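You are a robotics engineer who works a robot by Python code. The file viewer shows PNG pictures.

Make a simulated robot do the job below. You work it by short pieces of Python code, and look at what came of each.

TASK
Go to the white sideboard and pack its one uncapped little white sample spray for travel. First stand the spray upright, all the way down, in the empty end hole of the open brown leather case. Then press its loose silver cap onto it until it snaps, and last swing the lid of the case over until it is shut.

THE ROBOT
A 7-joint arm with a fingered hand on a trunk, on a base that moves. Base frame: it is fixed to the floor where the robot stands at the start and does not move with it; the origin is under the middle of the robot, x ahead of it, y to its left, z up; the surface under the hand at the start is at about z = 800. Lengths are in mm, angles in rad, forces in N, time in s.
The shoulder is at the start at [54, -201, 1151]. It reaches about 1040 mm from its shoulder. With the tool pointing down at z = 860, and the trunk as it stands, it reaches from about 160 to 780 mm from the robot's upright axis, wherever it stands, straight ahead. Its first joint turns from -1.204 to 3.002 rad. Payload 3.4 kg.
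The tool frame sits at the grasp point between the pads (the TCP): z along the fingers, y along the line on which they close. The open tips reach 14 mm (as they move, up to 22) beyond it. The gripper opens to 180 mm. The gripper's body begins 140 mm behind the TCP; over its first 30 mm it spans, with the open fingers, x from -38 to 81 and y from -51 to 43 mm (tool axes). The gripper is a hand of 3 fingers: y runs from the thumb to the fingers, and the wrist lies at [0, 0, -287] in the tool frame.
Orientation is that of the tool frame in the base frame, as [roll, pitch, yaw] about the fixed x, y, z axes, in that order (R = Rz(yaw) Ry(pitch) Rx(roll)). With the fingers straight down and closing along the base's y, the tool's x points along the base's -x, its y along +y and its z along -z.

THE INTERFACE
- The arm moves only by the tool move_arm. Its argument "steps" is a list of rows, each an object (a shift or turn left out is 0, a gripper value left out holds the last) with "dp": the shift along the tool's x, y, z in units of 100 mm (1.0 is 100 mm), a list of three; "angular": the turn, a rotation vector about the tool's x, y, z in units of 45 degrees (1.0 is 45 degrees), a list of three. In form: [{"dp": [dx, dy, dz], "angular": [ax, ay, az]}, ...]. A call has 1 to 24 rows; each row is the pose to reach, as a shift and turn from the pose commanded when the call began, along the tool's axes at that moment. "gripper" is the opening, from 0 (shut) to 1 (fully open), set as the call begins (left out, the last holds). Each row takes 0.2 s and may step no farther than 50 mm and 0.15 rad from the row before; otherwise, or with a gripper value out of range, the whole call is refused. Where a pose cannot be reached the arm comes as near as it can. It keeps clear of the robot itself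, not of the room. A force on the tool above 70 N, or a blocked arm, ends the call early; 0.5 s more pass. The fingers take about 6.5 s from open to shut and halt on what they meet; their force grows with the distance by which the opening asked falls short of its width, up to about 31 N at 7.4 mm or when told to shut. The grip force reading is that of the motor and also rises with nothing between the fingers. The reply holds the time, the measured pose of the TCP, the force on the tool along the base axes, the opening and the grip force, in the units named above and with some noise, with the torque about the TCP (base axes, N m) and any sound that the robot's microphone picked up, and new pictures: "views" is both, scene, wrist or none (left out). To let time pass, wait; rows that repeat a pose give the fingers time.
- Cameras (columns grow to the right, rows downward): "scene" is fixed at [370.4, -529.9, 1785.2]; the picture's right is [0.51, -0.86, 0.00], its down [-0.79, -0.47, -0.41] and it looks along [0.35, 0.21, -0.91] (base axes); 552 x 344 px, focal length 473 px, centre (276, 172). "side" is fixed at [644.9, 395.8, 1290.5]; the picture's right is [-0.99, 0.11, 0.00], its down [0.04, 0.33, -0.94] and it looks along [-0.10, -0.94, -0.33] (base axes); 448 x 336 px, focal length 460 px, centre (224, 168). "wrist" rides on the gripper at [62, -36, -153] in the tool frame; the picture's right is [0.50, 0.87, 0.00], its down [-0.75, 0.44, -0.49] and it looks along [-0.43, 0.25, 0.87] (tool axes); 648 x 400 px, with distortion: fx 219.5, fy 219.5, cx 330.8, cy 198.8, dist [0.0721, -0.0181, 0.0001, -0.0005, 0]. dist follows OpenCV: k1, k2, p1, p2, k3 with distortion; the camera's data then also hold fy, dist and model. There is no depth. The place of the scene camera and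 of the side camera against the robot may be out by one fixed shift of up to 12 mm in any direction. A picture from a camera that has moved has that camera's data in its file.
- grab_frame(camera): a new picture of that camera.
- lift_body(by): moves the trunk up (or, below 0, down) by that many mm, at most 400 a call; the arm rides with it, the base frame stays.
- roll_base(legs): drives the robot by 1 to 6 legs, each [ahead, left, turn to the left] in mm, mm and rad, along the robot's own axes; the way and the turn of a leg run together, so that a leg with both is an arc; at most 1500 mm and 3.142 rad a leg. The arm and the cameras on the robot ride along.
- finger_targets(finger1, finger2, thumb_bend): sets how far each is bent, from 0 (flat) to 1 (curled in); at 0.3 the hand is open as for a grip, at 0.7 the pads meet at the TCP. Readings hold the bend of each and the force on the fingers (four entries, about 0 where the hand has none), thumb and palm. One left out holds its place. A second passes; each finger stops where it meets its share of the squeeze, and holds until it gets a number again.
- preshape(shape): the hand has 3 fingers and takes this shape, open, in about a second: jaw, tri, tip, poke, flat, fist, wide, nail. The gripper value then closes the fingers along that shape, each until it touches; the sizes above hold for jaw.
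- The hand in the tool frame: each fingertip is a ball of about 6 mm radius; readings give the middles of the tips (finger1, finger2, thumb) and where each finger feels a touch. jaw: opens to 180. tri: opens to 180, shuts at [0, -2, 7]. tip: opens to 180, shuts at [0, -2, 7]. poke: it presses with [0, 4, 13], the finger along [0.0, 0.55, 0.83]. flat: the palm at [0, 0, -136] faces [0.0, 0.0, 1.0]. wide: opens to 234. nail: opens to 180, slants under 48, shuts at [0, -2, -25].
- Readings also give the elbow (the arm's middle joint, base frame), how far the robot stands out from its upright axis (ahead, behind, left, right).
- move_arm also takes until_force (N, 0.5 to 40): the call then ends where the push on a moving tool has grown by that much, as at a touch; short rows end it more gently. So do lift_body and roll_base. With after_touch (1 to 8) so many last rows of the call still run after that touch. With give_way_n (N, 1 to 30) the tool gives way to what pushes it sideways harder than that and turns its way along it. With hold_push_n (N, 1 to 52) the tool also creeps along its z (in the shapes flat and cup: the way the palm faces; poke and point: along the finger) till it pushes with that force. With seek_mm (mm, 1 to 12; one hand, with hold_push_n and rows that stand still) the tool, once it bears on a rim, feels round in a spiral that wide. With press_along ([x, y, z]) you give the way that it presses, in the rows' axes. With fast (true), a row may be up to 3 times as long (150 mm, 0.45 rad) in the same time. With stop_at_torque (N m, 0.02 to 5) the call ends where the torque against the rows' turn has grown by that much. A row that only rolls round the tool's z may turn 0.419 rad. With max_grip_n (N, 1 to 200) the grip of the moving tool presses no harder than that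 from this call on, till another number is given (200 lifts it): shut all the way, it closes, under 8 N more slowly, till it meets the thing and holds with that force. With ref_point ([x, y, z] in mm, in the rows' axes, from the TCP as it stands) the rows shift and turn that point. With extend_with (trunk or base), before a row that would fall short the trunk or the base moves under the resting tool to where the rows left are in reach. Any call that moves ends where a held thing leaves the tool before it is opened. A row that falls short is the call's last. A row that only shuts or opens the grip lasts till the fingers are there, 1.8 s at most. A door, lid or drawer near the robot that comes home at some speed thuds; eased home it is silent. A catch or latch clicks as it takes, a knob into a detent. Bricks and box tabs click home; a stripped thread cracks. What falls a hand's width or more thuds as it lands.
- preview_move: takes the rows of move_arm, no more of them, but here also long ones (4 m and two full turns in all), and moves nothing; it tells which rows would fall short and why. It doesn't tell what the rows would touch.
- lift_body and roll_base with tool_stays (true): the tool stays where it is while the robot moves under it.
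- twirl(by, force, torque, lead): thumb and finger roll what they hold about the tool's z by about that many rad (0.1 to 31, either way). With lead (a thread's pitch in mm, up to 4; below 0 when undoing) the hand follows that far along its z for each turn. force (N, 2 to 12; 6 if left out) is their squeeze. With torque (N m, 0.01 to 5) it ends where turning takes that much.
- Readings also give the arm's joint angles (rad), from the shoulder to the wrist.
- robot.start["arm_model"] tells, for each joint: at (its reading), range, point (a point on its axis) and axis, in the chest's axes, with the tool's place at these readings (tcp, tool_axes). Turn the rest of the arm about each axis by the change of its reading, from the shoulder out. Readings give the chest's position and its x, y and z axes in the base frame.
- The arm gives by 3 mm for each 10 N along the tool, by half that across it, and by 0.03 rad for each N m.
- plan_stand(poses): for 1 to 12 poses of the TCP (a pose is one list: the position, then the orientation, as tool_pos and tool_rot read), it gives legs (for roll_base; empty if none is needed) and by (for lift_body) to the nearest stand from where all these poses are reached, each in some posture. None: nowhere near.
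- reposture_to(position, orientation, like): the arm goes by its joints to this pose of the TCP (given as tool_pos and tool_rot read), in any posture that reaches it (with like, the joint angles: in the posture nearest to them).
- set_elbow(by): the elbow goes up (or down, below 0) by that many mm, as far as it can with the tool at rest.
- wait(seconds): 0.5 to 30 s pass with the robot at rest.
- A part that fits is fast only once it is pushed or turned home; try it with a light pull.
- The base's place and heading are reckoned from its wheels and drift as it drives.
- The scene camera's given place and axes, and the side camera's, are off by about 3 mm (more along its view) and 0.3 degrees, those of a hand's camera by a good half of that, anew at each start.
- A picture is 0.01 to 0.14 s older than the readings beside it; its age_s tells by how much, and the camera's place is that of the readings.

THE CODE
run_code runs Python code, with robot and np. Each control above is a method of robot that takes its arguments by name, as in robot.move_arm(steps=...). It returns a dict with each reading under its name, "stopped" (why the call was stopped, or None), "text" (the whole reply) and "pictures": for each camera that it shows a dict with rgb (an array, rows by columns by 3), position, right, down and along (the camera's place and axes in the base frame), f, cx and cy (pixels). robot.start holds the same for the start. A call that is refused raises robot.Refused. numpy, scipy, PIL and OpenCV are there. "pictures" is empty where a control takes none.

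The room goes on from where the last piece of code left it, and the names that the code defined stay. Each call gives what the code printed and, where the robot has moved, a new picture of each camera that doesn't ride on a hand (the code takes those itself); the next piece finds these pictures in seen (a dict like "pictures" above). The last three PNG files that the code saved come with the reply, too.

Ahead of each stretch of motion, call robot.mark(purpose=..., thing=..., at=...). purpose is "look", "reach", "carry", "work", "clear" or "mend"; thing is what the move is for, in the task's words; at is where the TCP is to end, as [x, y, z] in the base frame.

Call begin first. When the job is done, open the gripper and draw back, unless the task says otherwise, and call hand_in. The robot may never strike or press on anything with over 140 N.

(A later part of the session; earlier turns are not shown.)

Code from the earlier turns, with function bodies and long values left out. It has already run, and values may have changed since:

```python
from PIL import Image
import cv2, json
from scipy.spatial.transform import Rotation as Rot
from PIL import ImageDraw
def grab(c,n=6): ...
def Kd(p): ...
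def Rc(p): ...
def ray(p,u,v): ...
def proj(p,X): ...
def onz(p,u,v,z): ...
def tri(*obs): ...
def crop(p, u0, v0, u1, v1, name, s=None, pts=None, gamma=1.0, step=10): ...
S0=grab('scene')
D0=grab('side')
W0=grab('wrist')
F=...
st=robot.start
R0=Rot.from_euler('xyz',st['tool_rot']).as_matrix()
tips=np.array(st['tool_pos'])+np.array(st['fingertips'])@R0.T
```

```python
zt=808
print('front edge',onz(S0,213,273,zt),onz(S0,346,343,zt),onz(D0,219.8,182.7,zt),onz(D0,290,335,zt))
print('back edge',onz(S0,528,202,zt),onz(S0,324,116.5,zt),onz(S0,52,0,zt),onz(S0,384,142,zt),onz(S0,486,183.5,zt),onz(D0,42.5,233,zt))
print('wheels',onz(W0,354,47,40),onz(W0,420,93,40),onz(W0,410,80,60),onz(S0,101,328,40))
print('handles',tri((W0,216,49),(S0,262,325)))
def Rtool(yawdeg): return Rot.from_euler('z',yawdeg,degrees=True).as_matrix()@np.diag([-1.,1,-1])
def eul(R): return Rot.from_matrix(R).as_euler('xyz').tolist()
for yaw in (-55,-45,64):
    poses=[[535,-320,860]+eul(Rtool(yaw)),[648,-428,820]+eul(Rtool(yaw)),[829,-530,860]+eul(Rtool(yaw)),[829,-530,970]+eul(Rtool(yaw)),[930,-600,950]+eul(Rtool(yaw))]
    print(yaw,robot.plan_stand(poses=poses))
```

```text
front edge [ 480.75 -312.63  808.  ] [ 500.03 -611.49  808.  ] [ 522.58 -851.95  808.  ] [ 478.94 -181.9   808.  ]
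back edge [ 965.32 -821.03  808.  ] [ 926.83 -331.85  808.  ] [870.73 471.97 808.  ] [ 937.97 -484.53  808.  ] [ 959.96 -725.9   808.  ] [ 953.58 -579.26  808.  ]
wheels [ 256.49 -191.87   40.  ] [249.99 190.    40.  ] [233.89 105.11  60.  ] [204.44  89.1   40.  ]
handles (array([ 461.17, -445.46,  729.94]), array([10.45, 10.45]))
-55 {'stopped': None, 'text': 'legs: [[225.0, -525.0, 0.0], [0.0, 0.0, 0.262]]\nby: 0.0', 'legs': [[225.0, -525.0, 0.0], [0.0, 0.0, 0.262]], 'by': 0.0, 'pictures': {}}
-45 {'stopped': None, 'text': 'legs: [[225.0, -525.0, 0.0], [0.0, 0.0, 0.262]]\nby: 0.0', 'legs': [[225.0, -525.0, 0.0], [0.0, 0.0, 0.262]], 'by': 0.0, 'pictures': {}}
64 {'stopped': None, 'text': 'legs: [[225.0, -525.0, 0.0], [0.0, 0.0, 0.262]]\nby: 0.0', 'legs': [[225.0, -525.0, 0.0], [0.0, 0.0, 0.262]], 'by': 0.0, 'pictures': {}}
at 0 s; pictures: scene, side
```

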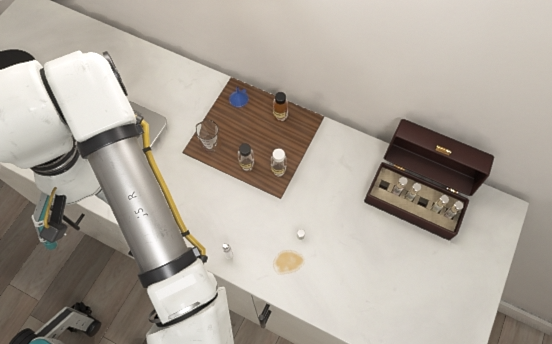

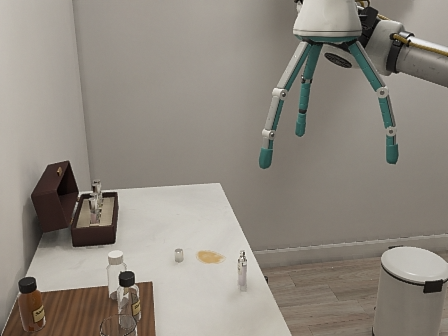

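```python
from scipy.optimize import least_squares
AM=robot.start['arm_model']
q0=np.array(AM['at']);rng=np.array(AM['range']);PT=np.array(AM['point']);AX=np.array(AM['axis']);AX/=np.linalg.norm(AX,axis=1)[:,None]
Cp=np.array(st['chest position']);CR=np.array(st['chest axes']).T
def fk(q,base=(0,0,0),lift=0):
    R=np.eye(3);t=np.zeros(3);pts=[]
    for i in range(7):
        pts.append(R@PT[i]+t)
        Ri=Rot.from_rotvec(AX[i]*(q[i]-q0[i])).as_matrix()
        t=t+R@(PT[i]-Ri@PT[i]);R=R@Ri
    p=R@np.array(AM['tcp'])+t;Rt=R@np.array(AM['tool_axes']).T
    B=Rot.from_euler('z',base[2]).as_matrix();b=np.array([base[0],base[1],lift])
    return B@(Cp+CR@p)+b,B@CR@Rt,(np.array(pts)@CR.T+Cp)@B.T+b
print(fk(q0))
def ik(p,R,base,lift=0,qi=None,w=3):
    qi=np.clip(q0 if qi is None else qi,rng[:,0]+.01,rng[:,1]-.01)
    def f(q):
        a,b,_=fk(q,base,lift)
        return np.r_[a-p,300*Rot.from_matrix(b@R.T).as_rotvec(),w*(q-qi)]
    s=least_squares(f,qi,bounds=(rng[:,0],rng[:,1]))
    return s.x,np.linalg.norm(s.fun[:6])
for base in [(180,-330,0),(190,-400,0.07),(190,-450,0),(170,-330,-.2)]:
    print(base)
    q=q0
    for p in [(535,-320,1000),(535,-320,860),(648,-428,820),(829,-530,970),(829,-530,860),(900,-600,950)]:
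        q,e=ik(np.array(p),Rtool(-55),base,qi=q); print(p,q,round(e,1),fk(q,base)[2][3])
```

```text
(array([ 450.48, -193.01, 1106.74]), array([[-1., -0.,  0.],
       [-0.,  1., -0.],
       [-0., -0., -1.]]), array([[  53.68, -126.5 , 1150.79],
       [  53.73, -201.4 , 1150.85],
       [ 124.14, -290.49, 1171.4 ],
       [ 308.96, -478.69, 1234.7 ],
       [ 387.9 , -411.95, 1291.8 ],
       [ 449.69, -191.81, 1393.99],
       [ 449.89, -192.06, 1339.  ]]))
(180, -330, 0)
(535, -320, 1000) [ 2.97  0.01 -2.57  2.1  -0.16  0.86  3.  ] 71.8 [ 368.78 -517.78 1512.27]
(535, -320, 860) [ 2.97 -0.39 -2.57  2.38  0.2   0.26  3.  ] 66.4 [ 358.44 -367.4  1477.35]
(648, -428, 820) [ 2.41  0.36 -2.53  2.28  1.82 -0.7   0.85] 0.3 [ 525.38 -650.6  1373.97]
(829, -530, 970) [ 2.36  0.52 -2.3   1.6   2.17 -1.26  0.16] 0.1 [ 517.32 -701.42 1350.14]
(829, -530, 860) [ 2.22  0.51 -2.38  1.66  2.05 -1.06  0.22] 0.0 [ 544.24 -699.43 1307.07]
(900, -600, 950) [ 2.19  0.49 -2.27  1.24  2.15 -1.34 -0.09] 0.1 [ 550.16 -692.36 1302.57]
(190, -400, 0.07)
(535, -320, 1000) [ 2.97 -0.1  -2.57  2.1   0.01  0.78  3.  ] 65.7 [ 387.43 -532.21 1508.61]
(535, -320, 860) [ 2.95 -0.4  -2.57  2.32  0.29  0.32  3.  ] 38.9 [ 374.6  -422.15 1474.5 ]
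(648, -428, 820) [ 2.4   0.27 -2.48  2.29  1.83 -0.68  1.01] 0.3 [ 562.35 -661.38 1379.11]
(829, -530, 970) [ 2.39  0.51 -2.3   1.69  2.17 -1.23  0.31] 0.1 [ 547.76 -743.62 1359.3 ]
(829, -530, 860) [ 2.24  0.49 -2.38  1.74  2.04 -1.03  0.37] 0.0 [ 576.82 -737.54 1316.66]
(900, -600, 950) [ 2.25  0.52 -2.29  1.4   2.14 -1.29  0.07] 0.0 [ 572.38 -746.41 1317.39]
(190, -450, 0)
(535, -320, 1000) [ 2.97 -0.24 -2.57  1.98  0.15  0.83  3.  ] 33.5 [ 374.33 -541.78 1497.22]
(535, -320, 860) [ 2.83 -0.4  -2.57  2.13  0.23  0.43  3.  ] 9.1 [ 412.13 -485.01 1455.81]
(648, -428, 820) [ 2.94 -0.4  -2.57  2.33  0.21  0.17  3.  ] 141.1 [ 376.96 -485.01 1472.73]
(829, -530, 970) [ 2.36  0.26 -2.57  1.28 -0.64  1.19  3.  ] 4.5 [ 554.34 -732.1  1365.46]
(829, -530, 860) [ 2.18  0.26 -2.57  1.28 -0.71  1.05  3.  ] 14.8 [ 587.27 -734.93 1305.95]
(900, -600, 950) [ 2.21  0.29 -2.57  0.99 -0.67  1.28  2.83] 0.0 [ 580.82 -745.87 1313.62]
(170, -330, -0.2)
(535, -320, 1000) [ 2.97 -0.1  -2.53  2.05 -0.1   0.81  3.  ] 5.5 [ 324.69 -508.78 1508.64]
(535, -320, 860) [ 2.81 -0.33 -2.57  2.15 -0.04  0.43  3.  ] 21.2 [ 386.26 -436.67 1462.79]
(648, -428, 820) [ 2.26  0.19 -2.57  1.67 -0.7   0.83  3.  ] 48.6 [ 498.86 -659.42 1336.13]
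(829, -530, 970) [ 2.27  0.17 -2.57  1.06 -0.59  1.27  2.75] 0.1 [ 500.46 -651.38 1338.47]
(829, -530, 860) [ 2.11  0.18 -2.57  1.09 -0.67  1.1   2.79] 0.0 [ 523.71 -658.81 1285.56]
(900, -600, 950) [ 2.01  0.11 -2.57  0.52 -0.58  1.46  2.5 ] 0.1 [ 542.52 -638.17 1248.44]
at 0 s; pictures: none, as the robot has not moved
```

```python
print('floorline',onz(W0,287,78,0),onz(W0,440,157,0),onz(W0,135,0,0),'patch',onz(W0,293,8,0))
for z in (300,450,600,700): print('bin',z,onz(D0,413,263,z),onz(D0,420,282,z))
crop(W0,230,0,520,130,'a.png',step=20,gamma=.8)
crop(S0,0,230,300,344,'b.png',step=20,gamma=.7)
for base in [(170,-330,0.07),(180,-400,0.07)]:
  for Y in (64.5,184.5):
    print(base,Y)
    q=q0
    for p,y in [((535,-320,1000),Y/3),((535,-320,860),Y/2),((829,-530,970),Y),((829,-530,860),Y),((648,-428,820),Y),((900,-600,950),Y)]:
        q,e=ik(np.array(p),Rtool(y),base,qi=q); print(p,q,round(e,1),fk(q,base)[2][3])
```

```text
floorline [ 520.31 -409.57    0.  ] [443.57 532.31  -0.  ] [  588.59 -1062.68     0.  ] patch [ 272.14 -490.1     0.  ]
bin 300 [ -304.63 -1167.11   300.  ] [ -262.91 -1032.23   300.  ]
bin 450 [-160.83 -930.42  450.  ] [-125.44 -815.97  450.  ]
bin 600 [ -17.04 -693.74  600.  ] [  12.04 -599.71  600.  ]
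bin 700 [  78.83 -535.95  700.  ] [ 103.69 -455.54  700.  ]
(170, -330, 0.07) 64.5
(535, -320, 1000) [ 1.84  0.51 -1.36  2.04 -1.31  1.76  2.83] 0.0 [ 593.28 -664.26 1212.63]
(535, -320, 860) [ 1.64  0.54 -1.54  2.11 -1.6   1.6   2.65] 0.0 [ 595.51 -671.51 1137.19]
(829, -530, 970) [ 1.8   0.76 -1.47  1.25 -1.55  1.76  1.01] 0.1 [ 553.56 -746.02 1188.03]
(829, -530, 860) [ 1.64  0.78 -1.51  1.29 -1.61  1.59  1.02] 0.0 [ 550.65 -753.04 1141.02]
(648, -428, 820) [ 1.57  0.82 -1.54  1.92 -1.66  1.55  1.61] 0.0 [ 538.31 -767.31 1118.94]
(900, -600, 950) [ 1.78  0.68 -1.49  0.87 -1.61  1.73  0.7 ] 0.1 [ 569.17 -722.44 1183.09]
(170, -330, 0.07) 184.5
(535, -320, 1000) [ 1.79  0.5  -1.31  2.04 -1.34  1.8   2.15] 0.0 [ 597.19 -659.91 1197.7 ]
(535, -320, 860) [ 1.6   0.53 -1.49  2.11 -1.61  1.64  1.6 ] 0.0 [ 594.99 -670.89 1123.59]
(829, -530, 970) [ 1.77  0.75 -1.42  1.25 -1.58  1.79 -1.08] 0.2 [ 554.68 -745.38 1181.73]
(829, -530, 860) [ 1.62  0.78 -1.47  1.29 -1.63  1.61 -1.07] 0.0 [ 550.59 -752.74 1134.48]
(648, -428, 820) [ 1.53  0.82 -1.49  1.92 -1.68  1.57 -0.49] 0.0 [ 537.36 -767.17 1110.19]
(900, -600, 950) [ 1.76  0.68 -1.44  0.87 -1.64  1.74 -1.39] 0.1 [ 569.73 -722.15 1178.88]
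(180, -400, 0.07) 64.5
(535, -320, 1000) [ 1.86  0.31 -1.38  1.93 -1.33  1.73  2.92] 0.0 [ 621.91 -660.08 1221.95]
(535, -320, 860) [ 1.67  0.33 -1.56  2.   -1.58  1.58  2.75] 0.0 [ 627.81 -664.54 1145.2 ]
(829, -530, 970) [ 1.81  0.65 -1.49  1.27 -1.52  1.75  1.15] 0.1 [ 584.26 -781.56 1192.95]
(829, -530, 860) [ 1.66  0.67 -1.54  1.32 -1.6   1.58  1.16] 0.0 [ 583.02 -788.36 1143.55]
(648, -428, 820) [ 1.59  0.64 -1.56  1.87 -1.66  1.55  1.75] 0.0 [ 586.65 -779.29 1119.23]
(900, -600, 950) [ 1.78  0.62 -1.49  0.95 -1.58  1.72  0.85] 0.1 [ 591.02 -770.53 1184.36]
(180, -400, 0.07) 184.5
(535, -320, 1000) [ 1.81  0.3  -1.34  1.93 -1.35  1.78  2.23] 0.0 [ 625.05 -656.04 1207.32]
(535, -320, 860) [ 1.63  0.33 -1.53  2.   -1.61  1.62  1.7 ] 0.0 [ 627.42 -664.25 1131.78]
(829, -530, 970) [ 1.78  0.65 -1.44  1.27 -1.55  1.77 -0.95] 0.1 [ 585.46 -780.85 1185.88]
(829, -530, 860) [ 1.63  0.67 -1.49  1.32 -1.62  1.61 -0.94] 0.0 [ 582.94 -788.09 1136.19]
(648, -428, 820) [ 1.55  0.64 -1.52  1.88 -1.68  1.58 -0.35] 0.0 [ 585.55 -779.27 1108.96]
(900, -600, 950) [ 1.76  0.62 -1.45  0.95 -1.62  1.74 -1.24] 0.1 [ 591.66 -770.15 1179.35]
at 0 s; pictures: a.png, b.png
```

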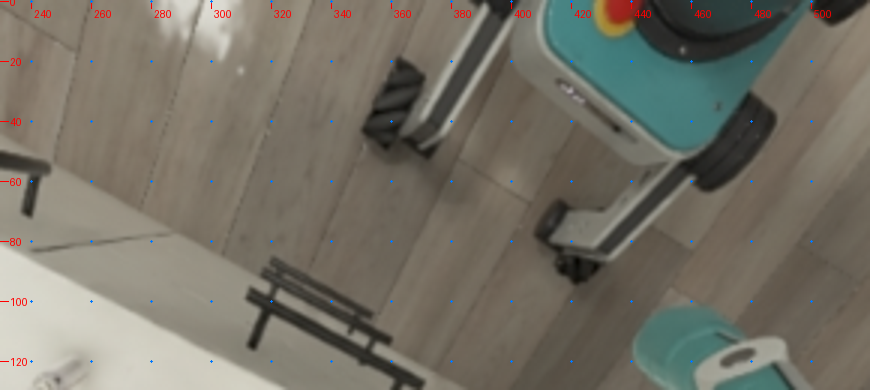

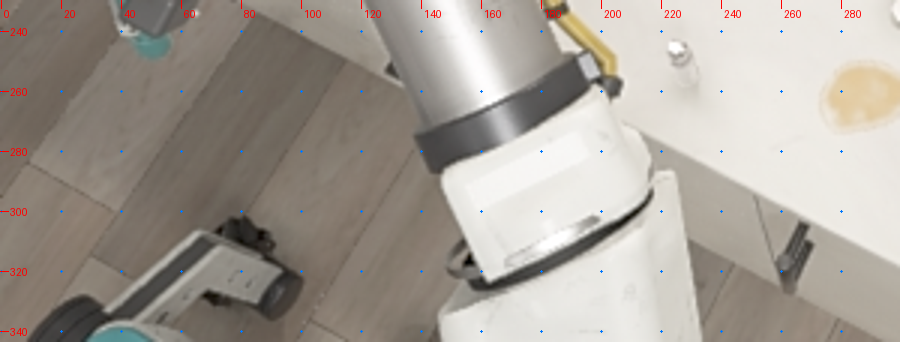

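```python
robot.mark(purpose='reach',thing='uncapped little white sample spray on the white sideboard',at=[619,-517,1105])
r=robot.roll_base(legs=[[165,-320,0]])
print(r['text'])
S1=grab('scene');D1=grab('side');W1=grab('wrist')
for p in (S1,D1,W1): print({k:v for k,v in p.items() if k in('position','right','along')})
crop(W1,0,0,648,400,'a.png',s=3,step=20)
```

```text
time: 2.9
tool_pos: [619.6, -515.4, 1103.9]
tool_rot: [3.14, -0.001, -3.134]
force: [0.1, 0.2, -0.2]
ft_torque: [0.04, 0.0, -0.02]
width: 180.0
finger_force: 0.0
shape: jaw
bend: [0.3, 0.3, 0.3]
finger forces: [0.0, 0.0, 0.1, 0.0, 0.0, 0.0]
fingertips: [[83.0, 47.9, 7.5], [-82.7, 48.3, 7.0], [0.7, -96.7, 6.4]]
joint angles: [1.967, 0.883, -1.29, 1.787, -1.265, 2.011, 2.569]
elbow: [475.5, -799.1, 1235.8]
trunk travel left (down, up): [-259.0, 283.0]
robot x, y, heading: [160.1, -316.9, 0.007]
stands out: [566.0, 280.0, 265.0, 564.0]
chest position: [200.7, -325.0, 1153.0]
chest axes: [[0.9932, 0.0073, -0.1163], [-0.0068, 1.0, 0.0046], [0.1164, -0.0038, 0.9932]]
{'position': array([ 370.4, -529.9, 1785.2]), 'right': array([ 0.51, -0.86,  0.  ]), 'along': array([ 0.35,  0.21, -0.91])}
{'position': array([ 644.9,  395.8, 1290.5]), 'right': array([-0.99,  0.11,  0.  ]), 'along': array([-0.1 , -0.94, -0.33])}
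{'position': array([ 557.2, -552.6, 1257.5]), 'right': array([-0.51,  0.86,  0.  ]), 'along': array([ 0.42,  0.25, -0.87])}
at 3 s; pictures: scene, side, a.png
```

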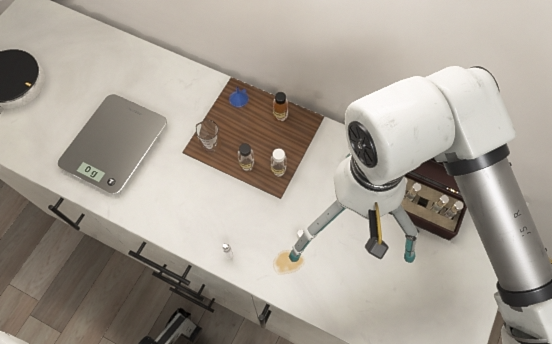

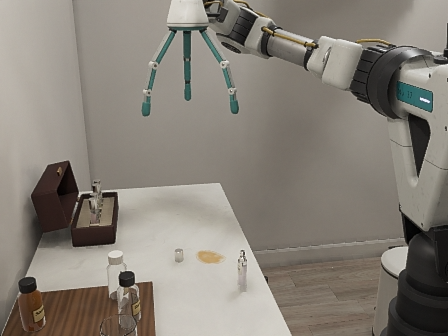

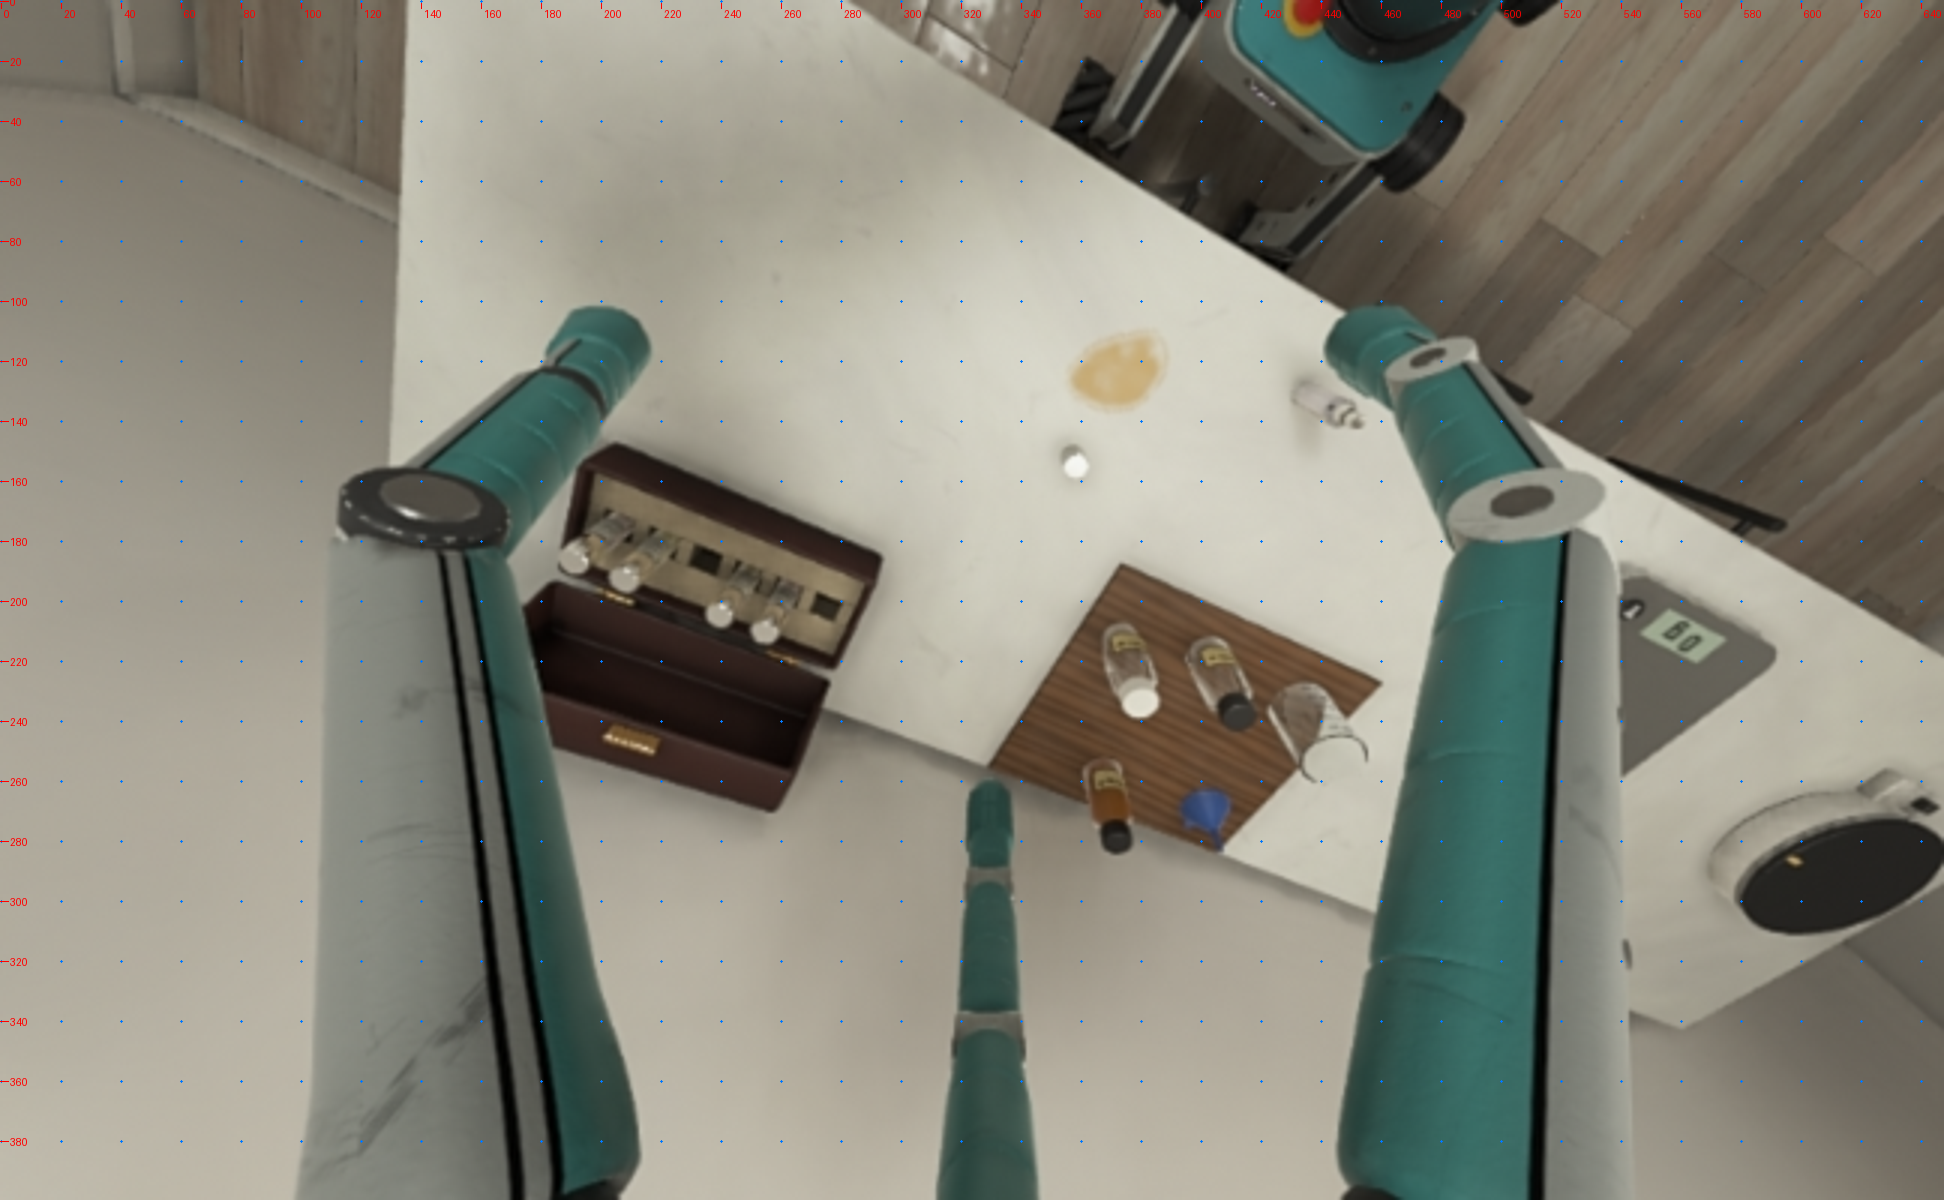

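```python
crop(W1,165,140,305,280,'a.png',gamma=.7)
crop(W1,345,115,465,195,'b.png')
crop(W1,320,180,470,295,'c.png')
print(robot.grab_frame(camera='wrist').keys())
print(np.array([robot.grab_frame(camera='wrist')['pictures']['wrist']['position'] for i in range(6)]))
```

```text
dict_keys(['stopped', 'text', 'taken', 'pictures'])
[[ 557.2 -552.6 1257.5]
 [ 557.2 -552.6 1257.5]
 [ 557.2 -552.6 1257.5]
 [ 557.2 -552.6 1257.5]
 [ 557.2 -552.6 1257.5]
 [ 557.2 -552.6 1257.5]]
at 3 s; pictures: a.png, b.png, c.png
```

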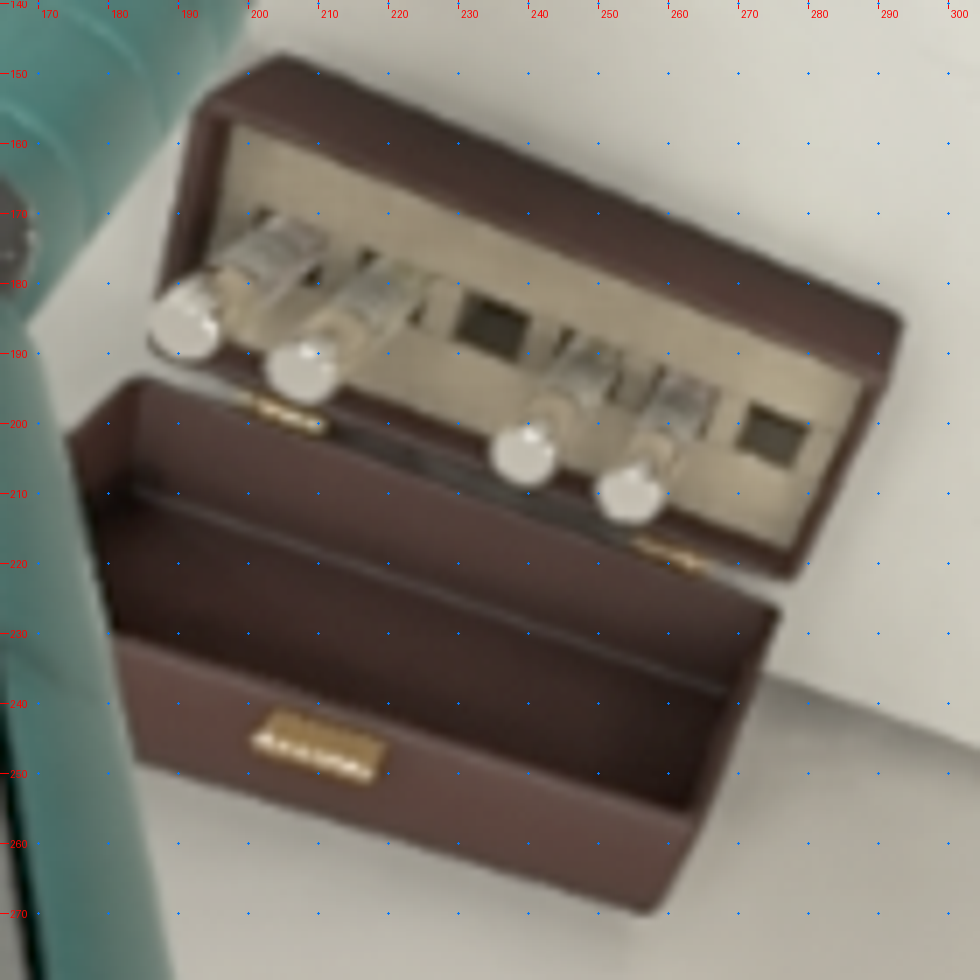

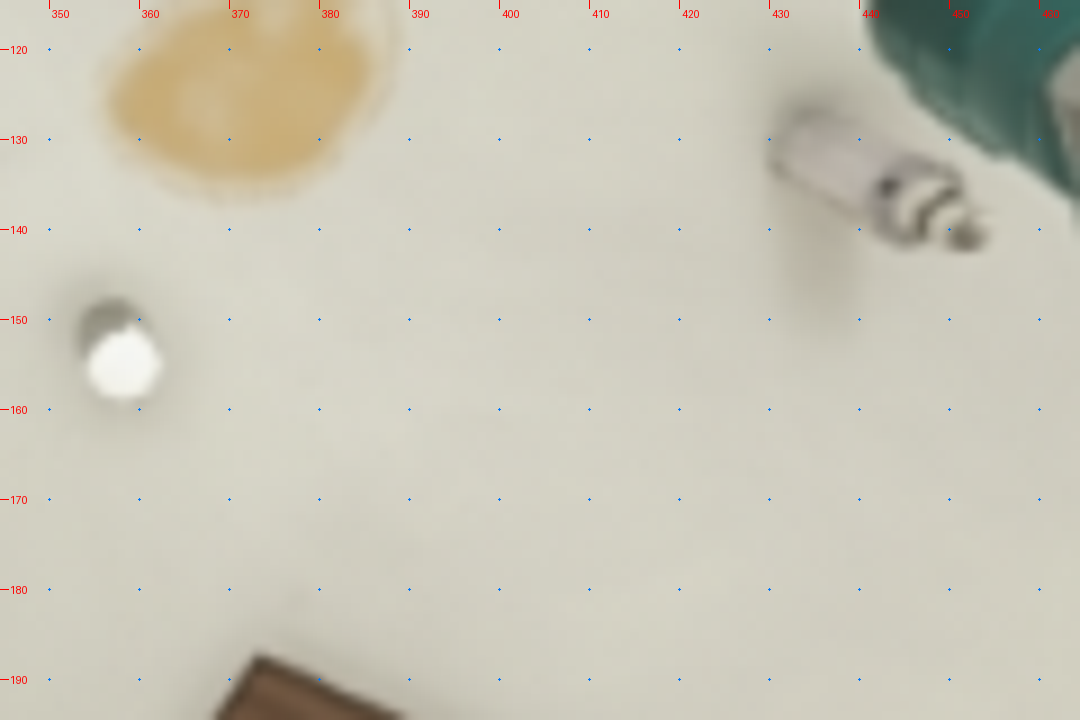

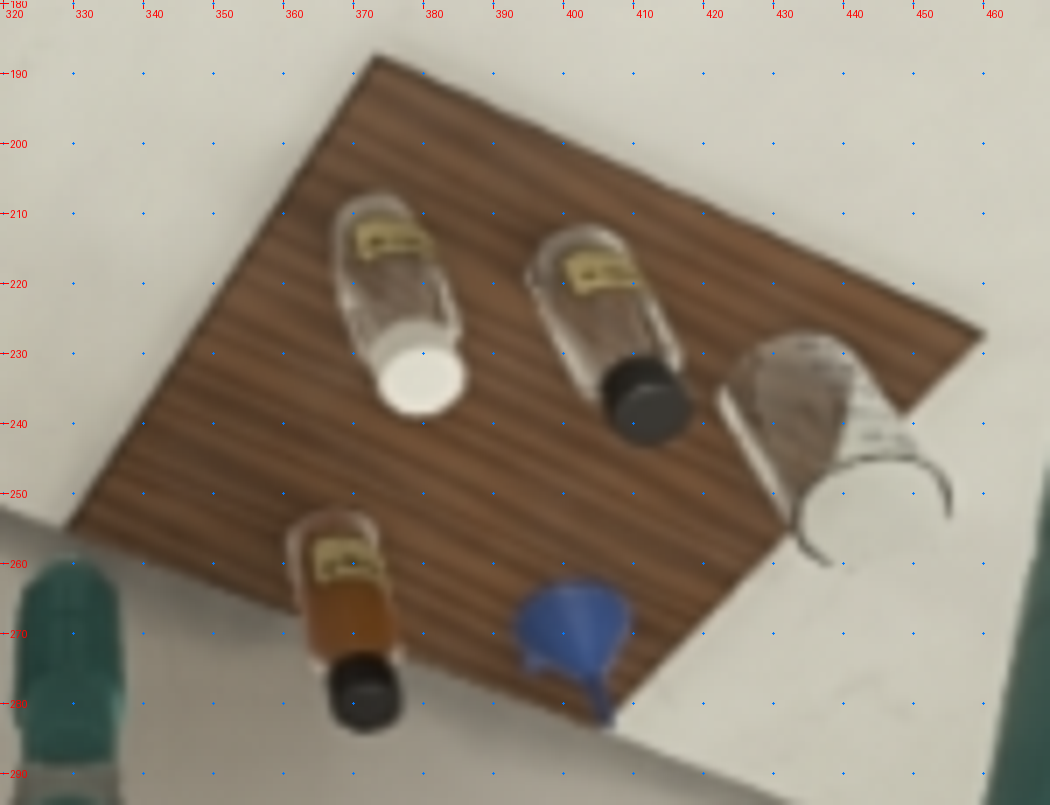

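```python
CAM={'S':S0,'D':D0,'W0':W0,'W1':W1}
OBS=[]
for k,v in F.items():
    if k in('tableFR','baseFLtop','baseFRtop'):continue
    for c,q in zip(('S','D','W0'),v):
        if q: OBS.append((k,c,*q))
def add(c,**kw):
    global OBS
    OBS=[o for o in OBS if not(o[1]==c and o[0] in kw)]
    for k,q in kw.items(): OBS.append((k,c,*q))
add('W1',spraytop=(452.6,140.2),captop=(358.3,154.8),cap2top=(254.5,210.4),cap3top=(239.3,204.7),cap5top=(207.5,192.7),cap6top=(190.8,186.6),lidrimL=(263.8,257.5),lidtopL=(258,270.7),matFR=(373.2,187.2),whitecap=(379.6,233.9),blackcap=(412.3,238.6),ambercap=(371.9,280),baseFLbot=(294,184.7),baseBLtop=(278.2,223),baseFRbot=(204.3,146.7),hole4=(234.9,186),hole1=(274.9,201.8))
add('S',cap5top=(444,198.4),cap6top=(458.4,204.6))
def moved(p,d):
    R=Rc(p);q=dict(p);q['position']=np.array(p['position'])+R.T@d[:3]
    R2=Rot.from_rotvec(d[3:]).as_matrix()@R;q['right'],q['down'],q['along']=R2;return q
def BA(verbose=True):
    global X,CC,MNT
    names=[k for k in dict.fromkeys(o[0] for o in OBS) if sum(o[0]==k for o in OBS)>1]
    cams=list(CAM)
    x0=np.r_[np.concatenate([tri(*[(CAM[o[1]],o[2],o[3]) for o in OBS if o[0]==k])[0] for k in names]),np.zeros(6*len(cams)+6)]
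    n=3*len(names)
    def sig(c):
        if c in 'SD': return np.array([7,7,7,.005,.005,.005])
        if c=='W0': return np.array([5,5,5,.006,.006,.006])
        return np.array([.35,.35,.35,.0012,.0012,.0012])
    sm=np.array([1.5,1.5,2.5,.004,.004,.003])
    def cs(x): return {c:moved(CAM[c],x[n+6*i:n+6*i+6]*sig(c)+(x[-6:]*sm if c[0]=='W' else 0)) for i,c in enumerate(cams)}
    ob={c:[o for o in OBS if o[1]==c and o[0] in names] for c in cams}
    def f(x,rep=False):
        C=cs(x);Pn=x[:n].reshape(-1,3);out=[]
        for c in cams:
            if not ob[c]: continue
            e=np.atleast_2d(proj(C[c],Pn[[names.index(o[0]) for o in ob[c]]]))-np.array([o[2:] for o in ob[c]])
            if rep: print(c,'rms',round(float(np.sqrt((e**2).mean())),2),[(o[0],ee.round(1).tolist()) for o,ee in zip(ob[c],e) if np.abs(ee).max()>.8])
            out.append(e.ravel()/.35)
        return np.concatenate(out+[x[n:]])
    s=least_squares(f,x0,loss='soft_l1',f_scale=2)
    X=dict(zip(names,s.x[:n].reshape(-1,3)));CC=cs(s.x);MNT=s.x[-6:]*sm
    sd=np.sqrt(np.diag(np.linalg.inv(s.jac.T@s.jac)))
    if verbose:
        f(s.x,True);print('mount',MNT[:3],MNT[3:]*1000,sd[-6:]*sm)
        for i,k in enumerate(names): print(k,X[k],sd[3*i:3*i+3])
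BA()
# motion helpers
from scipy.spatial.transform import Slerp
last=r
def pose(r): return np.array(r['tool_pos']),Rot.from_euler('xyz',r['tool_rot']).as_matrix()
def rows(path,p0,R0):
    return [{'dp':(R0.T@(np.array(p)-p0)/100).tolist(),'angular':(Rot.from_matrix(R0.T@R).as_rotvec()/(np.pi/4)).tolist()} for p,R in path]
def bez(pts,Ra,Rb,n,ease=True):
    pts=[np.array(p,float) for p in pts];out=[];rv=Rot.from_matrix(Ra.T@Rb).as_rotvec()
    for i in range(1,n+1):
        t=i/n
        if ease: t=.5*t+.5*(3*t*t-2*t**3)
        q=pts
        while len(q)>1: q=[a*(1-t)+b*t for a,b in zip(q[:-1],q[1:])]
        out.append((q[0],Ra@Rot.from_rotvec(rv*t).as_matrix()))
    return out
p0,R0=pose(last)
pa=bez([p0,[545,-345,1060],[535,-320,935]],R0,Rtool(80),14)
print(robot.preview_move(steps=rows(pa,p0,R0))['text'])
```

```text
S rms 0.16 []
D rms 0.21 []
W0 rms 0.25 []
W1 rms 0.14 []
mount [ 0.25 -0.32 -1.85] [ 3.81 -1.68  0.34] [1.48 1.48 2.52 0.   0.   0.  ]
spraytop [ 538.92 -319.65  876.02] [2.33 2.39 3.75]
captop [ 651.96 -429.38  823.24] [2.5  2.25 4.15]
cap2top [ 836.81 -561.65  888.67] [3.13 2.32 3.98]
cap3top [ 839.42 -590.97  888.41] [3.17 2.4  4.02]
lidrimL [ 895.26 -504.52  935.6 ] [3.35 2.24 3.74]
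lidtopL [ 945.63 -499.32  927.07] [3.63 2.31 3.84]
lidrimR [ 909.58 -699.07  936.06] [3.66 2.85 4.11]
lidtopR [ 960.06 -695.26  927.43] [3.91 2.88 4.18]
matFR [ 702.84 -350.52  804.17] [2.67 2.44 4.21]
whitecap [ 759.49 -310.6   887.84] [2.74 2.45 3.76]
blackcap [ 734.1  -242.7   887.73] [2.67 2.68 3.75]
ambercap [ 883.63 -241.87  888.12] [3.26 2.77 3.88]
baseFLbot [ 790.34 -511.06  802.74] [3.01 2.37 4.43]
baseBLtop [ 876.02 -503.71  846.03] [3.34 2.37 4.23]
baseBRtop [ 890.82 -701.13  846.3 ] [3.6  2.94 4.57]
baseFRbot [ 806.74 -707.93  799.98] [3.32 2.98 4.87]
hole4 [ 842.26 -620.89  831.93] [3.36 2.58 4.49]
hole1 [ 835.68 -532.35  832.08] [3.26 2.37 4.37]
cap5top [ 843.48 -649.93  888.26] [4.2  2.68 5.56]
cap6top [ 847.68 -679.99  885.39] [4.03 2.82 5.28]
every row is in reach
fingertips at the last pose, as now bent (base frame): [[472.0, -393.0, 929.0], [501.0, -229.0, 929.0], [629.0, -336.0, 929.0]]
at 3 s; pictures: scene, side
```

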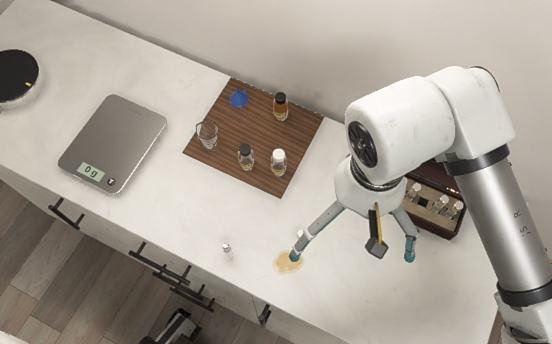

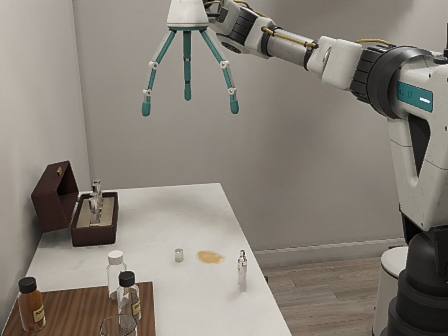

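```python
cmdP,cmdR=pose(last)
LOG=[]
def brief(r):
    p,R=pose(r)
    print('t',r['time'],'stopped',r['stopped'],'pos',p,'err',p-cmdP,'roterr(mrad)',1000*Rot.from_matrix(R@cmdR.T).as_rotvec(),'F',r['force'],'T',r['ft_torque'],'w',r['width'],'ff',r['finger_force'])
def go(path,**kw):
    global cmdP,cmdR,last
    r=robot.move_arm(steps=rows(path,cmdP,cmdR),**kw)
    last=r;LOG.append(r)
    if r['stopped']: cmdP,cmdR=pose(r)
    else: cmdP,cmdR=np.array(path[-1][0],float),path[-1][1]
    brief(r);return r
robot.mark(purpose='reach',thing='uncapped little white sample spray',at=[539,-320,915])
r=go(bez([cmdP,[545,-335,1050],[539,-320,915]],cmdR,Rtool(90),20),gripper=0.25)
print(r['text'])
W2=grab('wrist');D2=grab('side')
crop(W2,0,0,648,400,'a.png',s=3,step=20,pts=[X['spraytop'],X['captop'],X['matFR']])
crop(D2,170,100,320,300,'b.png')
```

```text
t 8.1 stopped None pos [ 537.1 -320.6  914.7] err [-1.9 -0.6 -0.3] roterr(mrad) [-2.    3.59 -1.21] F [-0.2, 0.6, -0.4] T [-0.01, -0.02, -0.05] w 43.7 ff 0.1
time: 8.1
tool_pos: [537.1, -320.6, 914.7]
tool_rot: [3.138, -0.002, -1.572]
force: [-0.2, 0.6, -0.4]
ft_torque: [-0.01, -0.02, -0.05]
width: 43.7
finger_force: 0.1
shape: jaw
bend: [0.6, 0.6, 0.6]
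finger forces: [0.0, 0.0, 0.0, 0.1, 0.0, 0.0]
fingertips: [[23.1, 14.4, 6.5], [-23.9, 13.6, 7.3], [0.1, -28.5, 7.3]]
joint angles: [1.833, 0.489, -1.58, 2.061, -1.428, 1.569, 1.58]
elbow: [573.3, -673.2, 1202.5]
joints allow a turn about the tool's z of: [1.396, -4.538]
trunk travel left (down, up): [-259.0, 283.0]
robot x, y, heading: [160.1, -316.6, 0.007]
stands out: [499.0, 280.0, 265.0, 419.0]
chest position: [201.8, -324.7, 1151.2]
chest axes: [[0.9931, 0.0072, -0.1172], [-0.0069, 1.0, 0.003], [0.1172, -0.0021, 0.9931]]
at 8 s; pictures: scene, side, a.png, b.png
```

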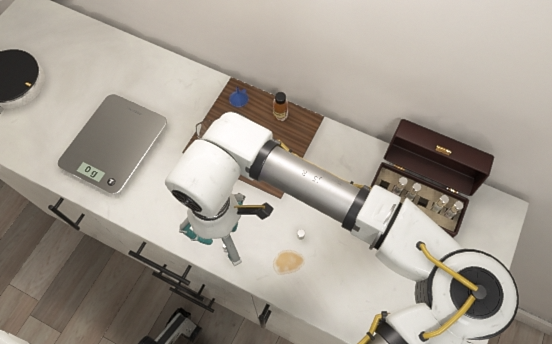

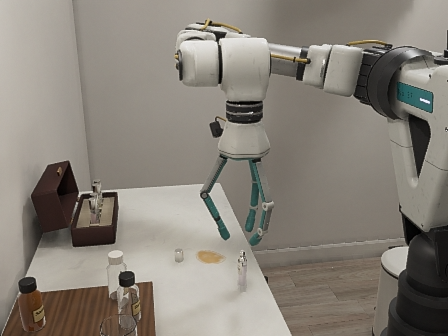

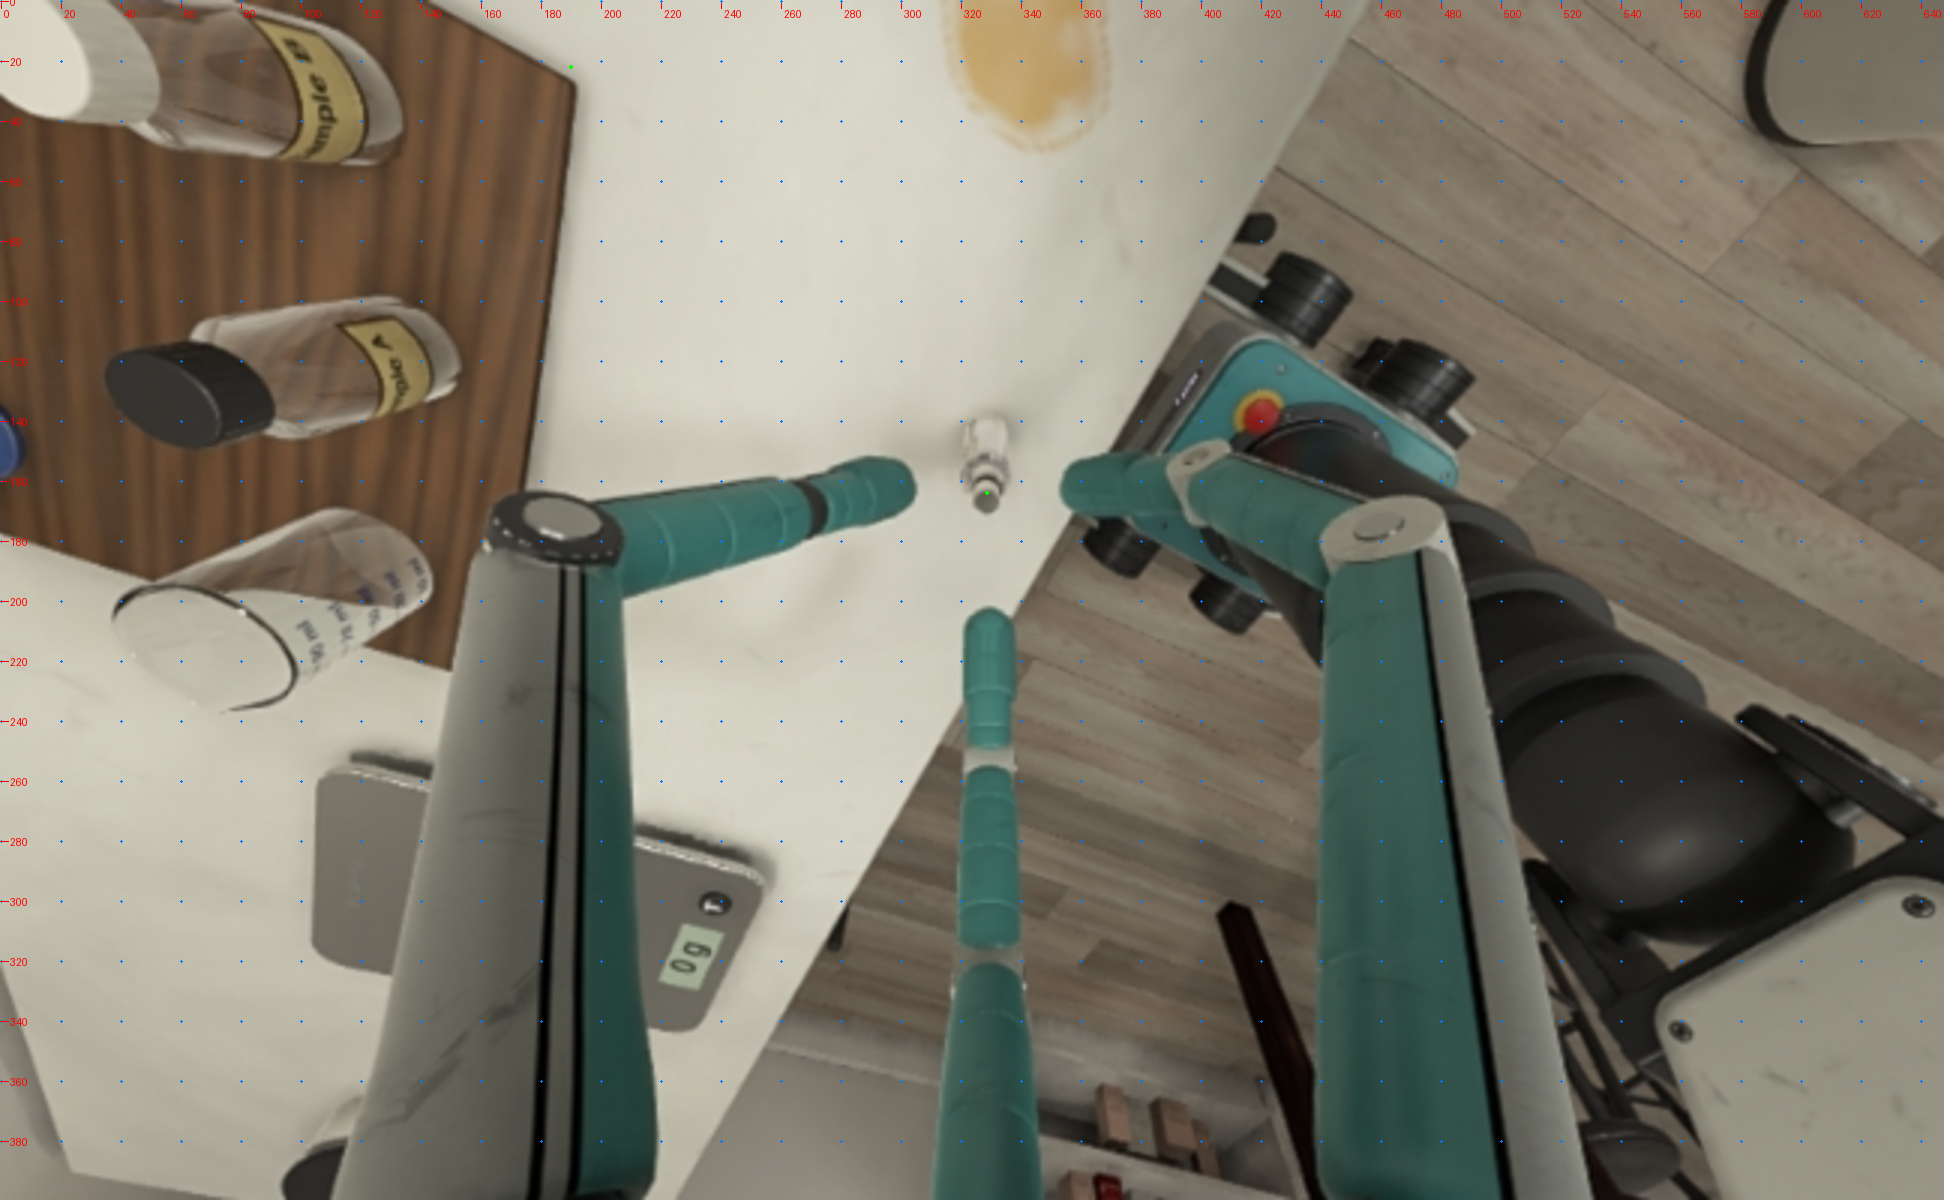

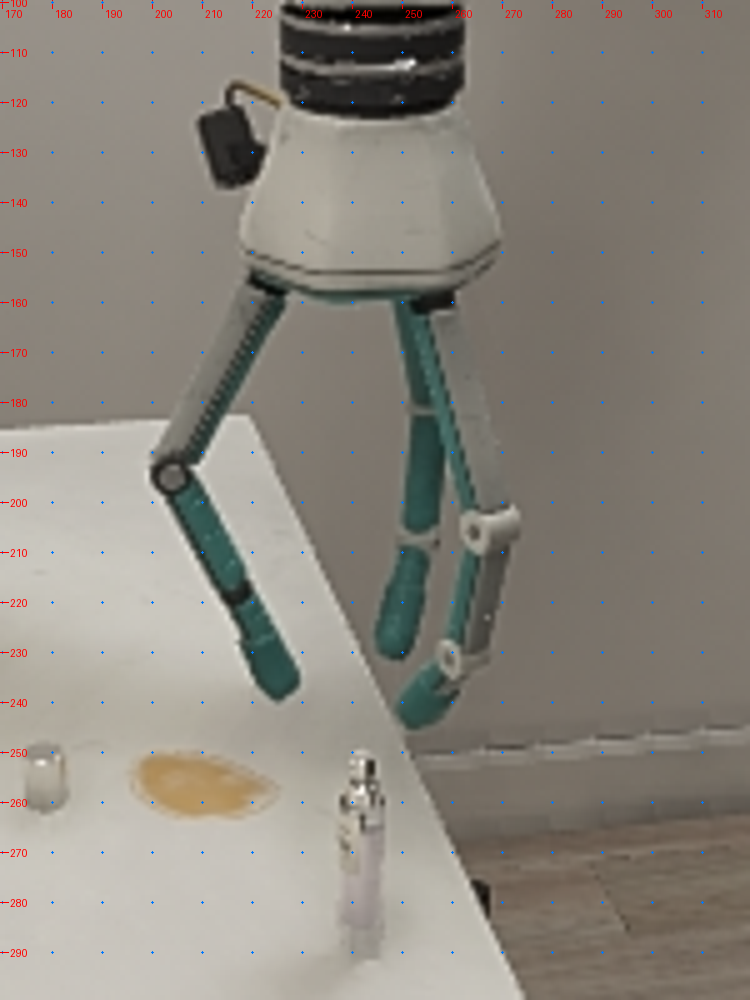

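```python
crop(W2,300,130,360,180,'a.png',step=5)
crop(W2,0,0,210,160,'b.png')
crop(D2,225,240,260,298,'c.png',step=5)
```

```text
at 8 s; pictures: a.png, b.png, c.png
```

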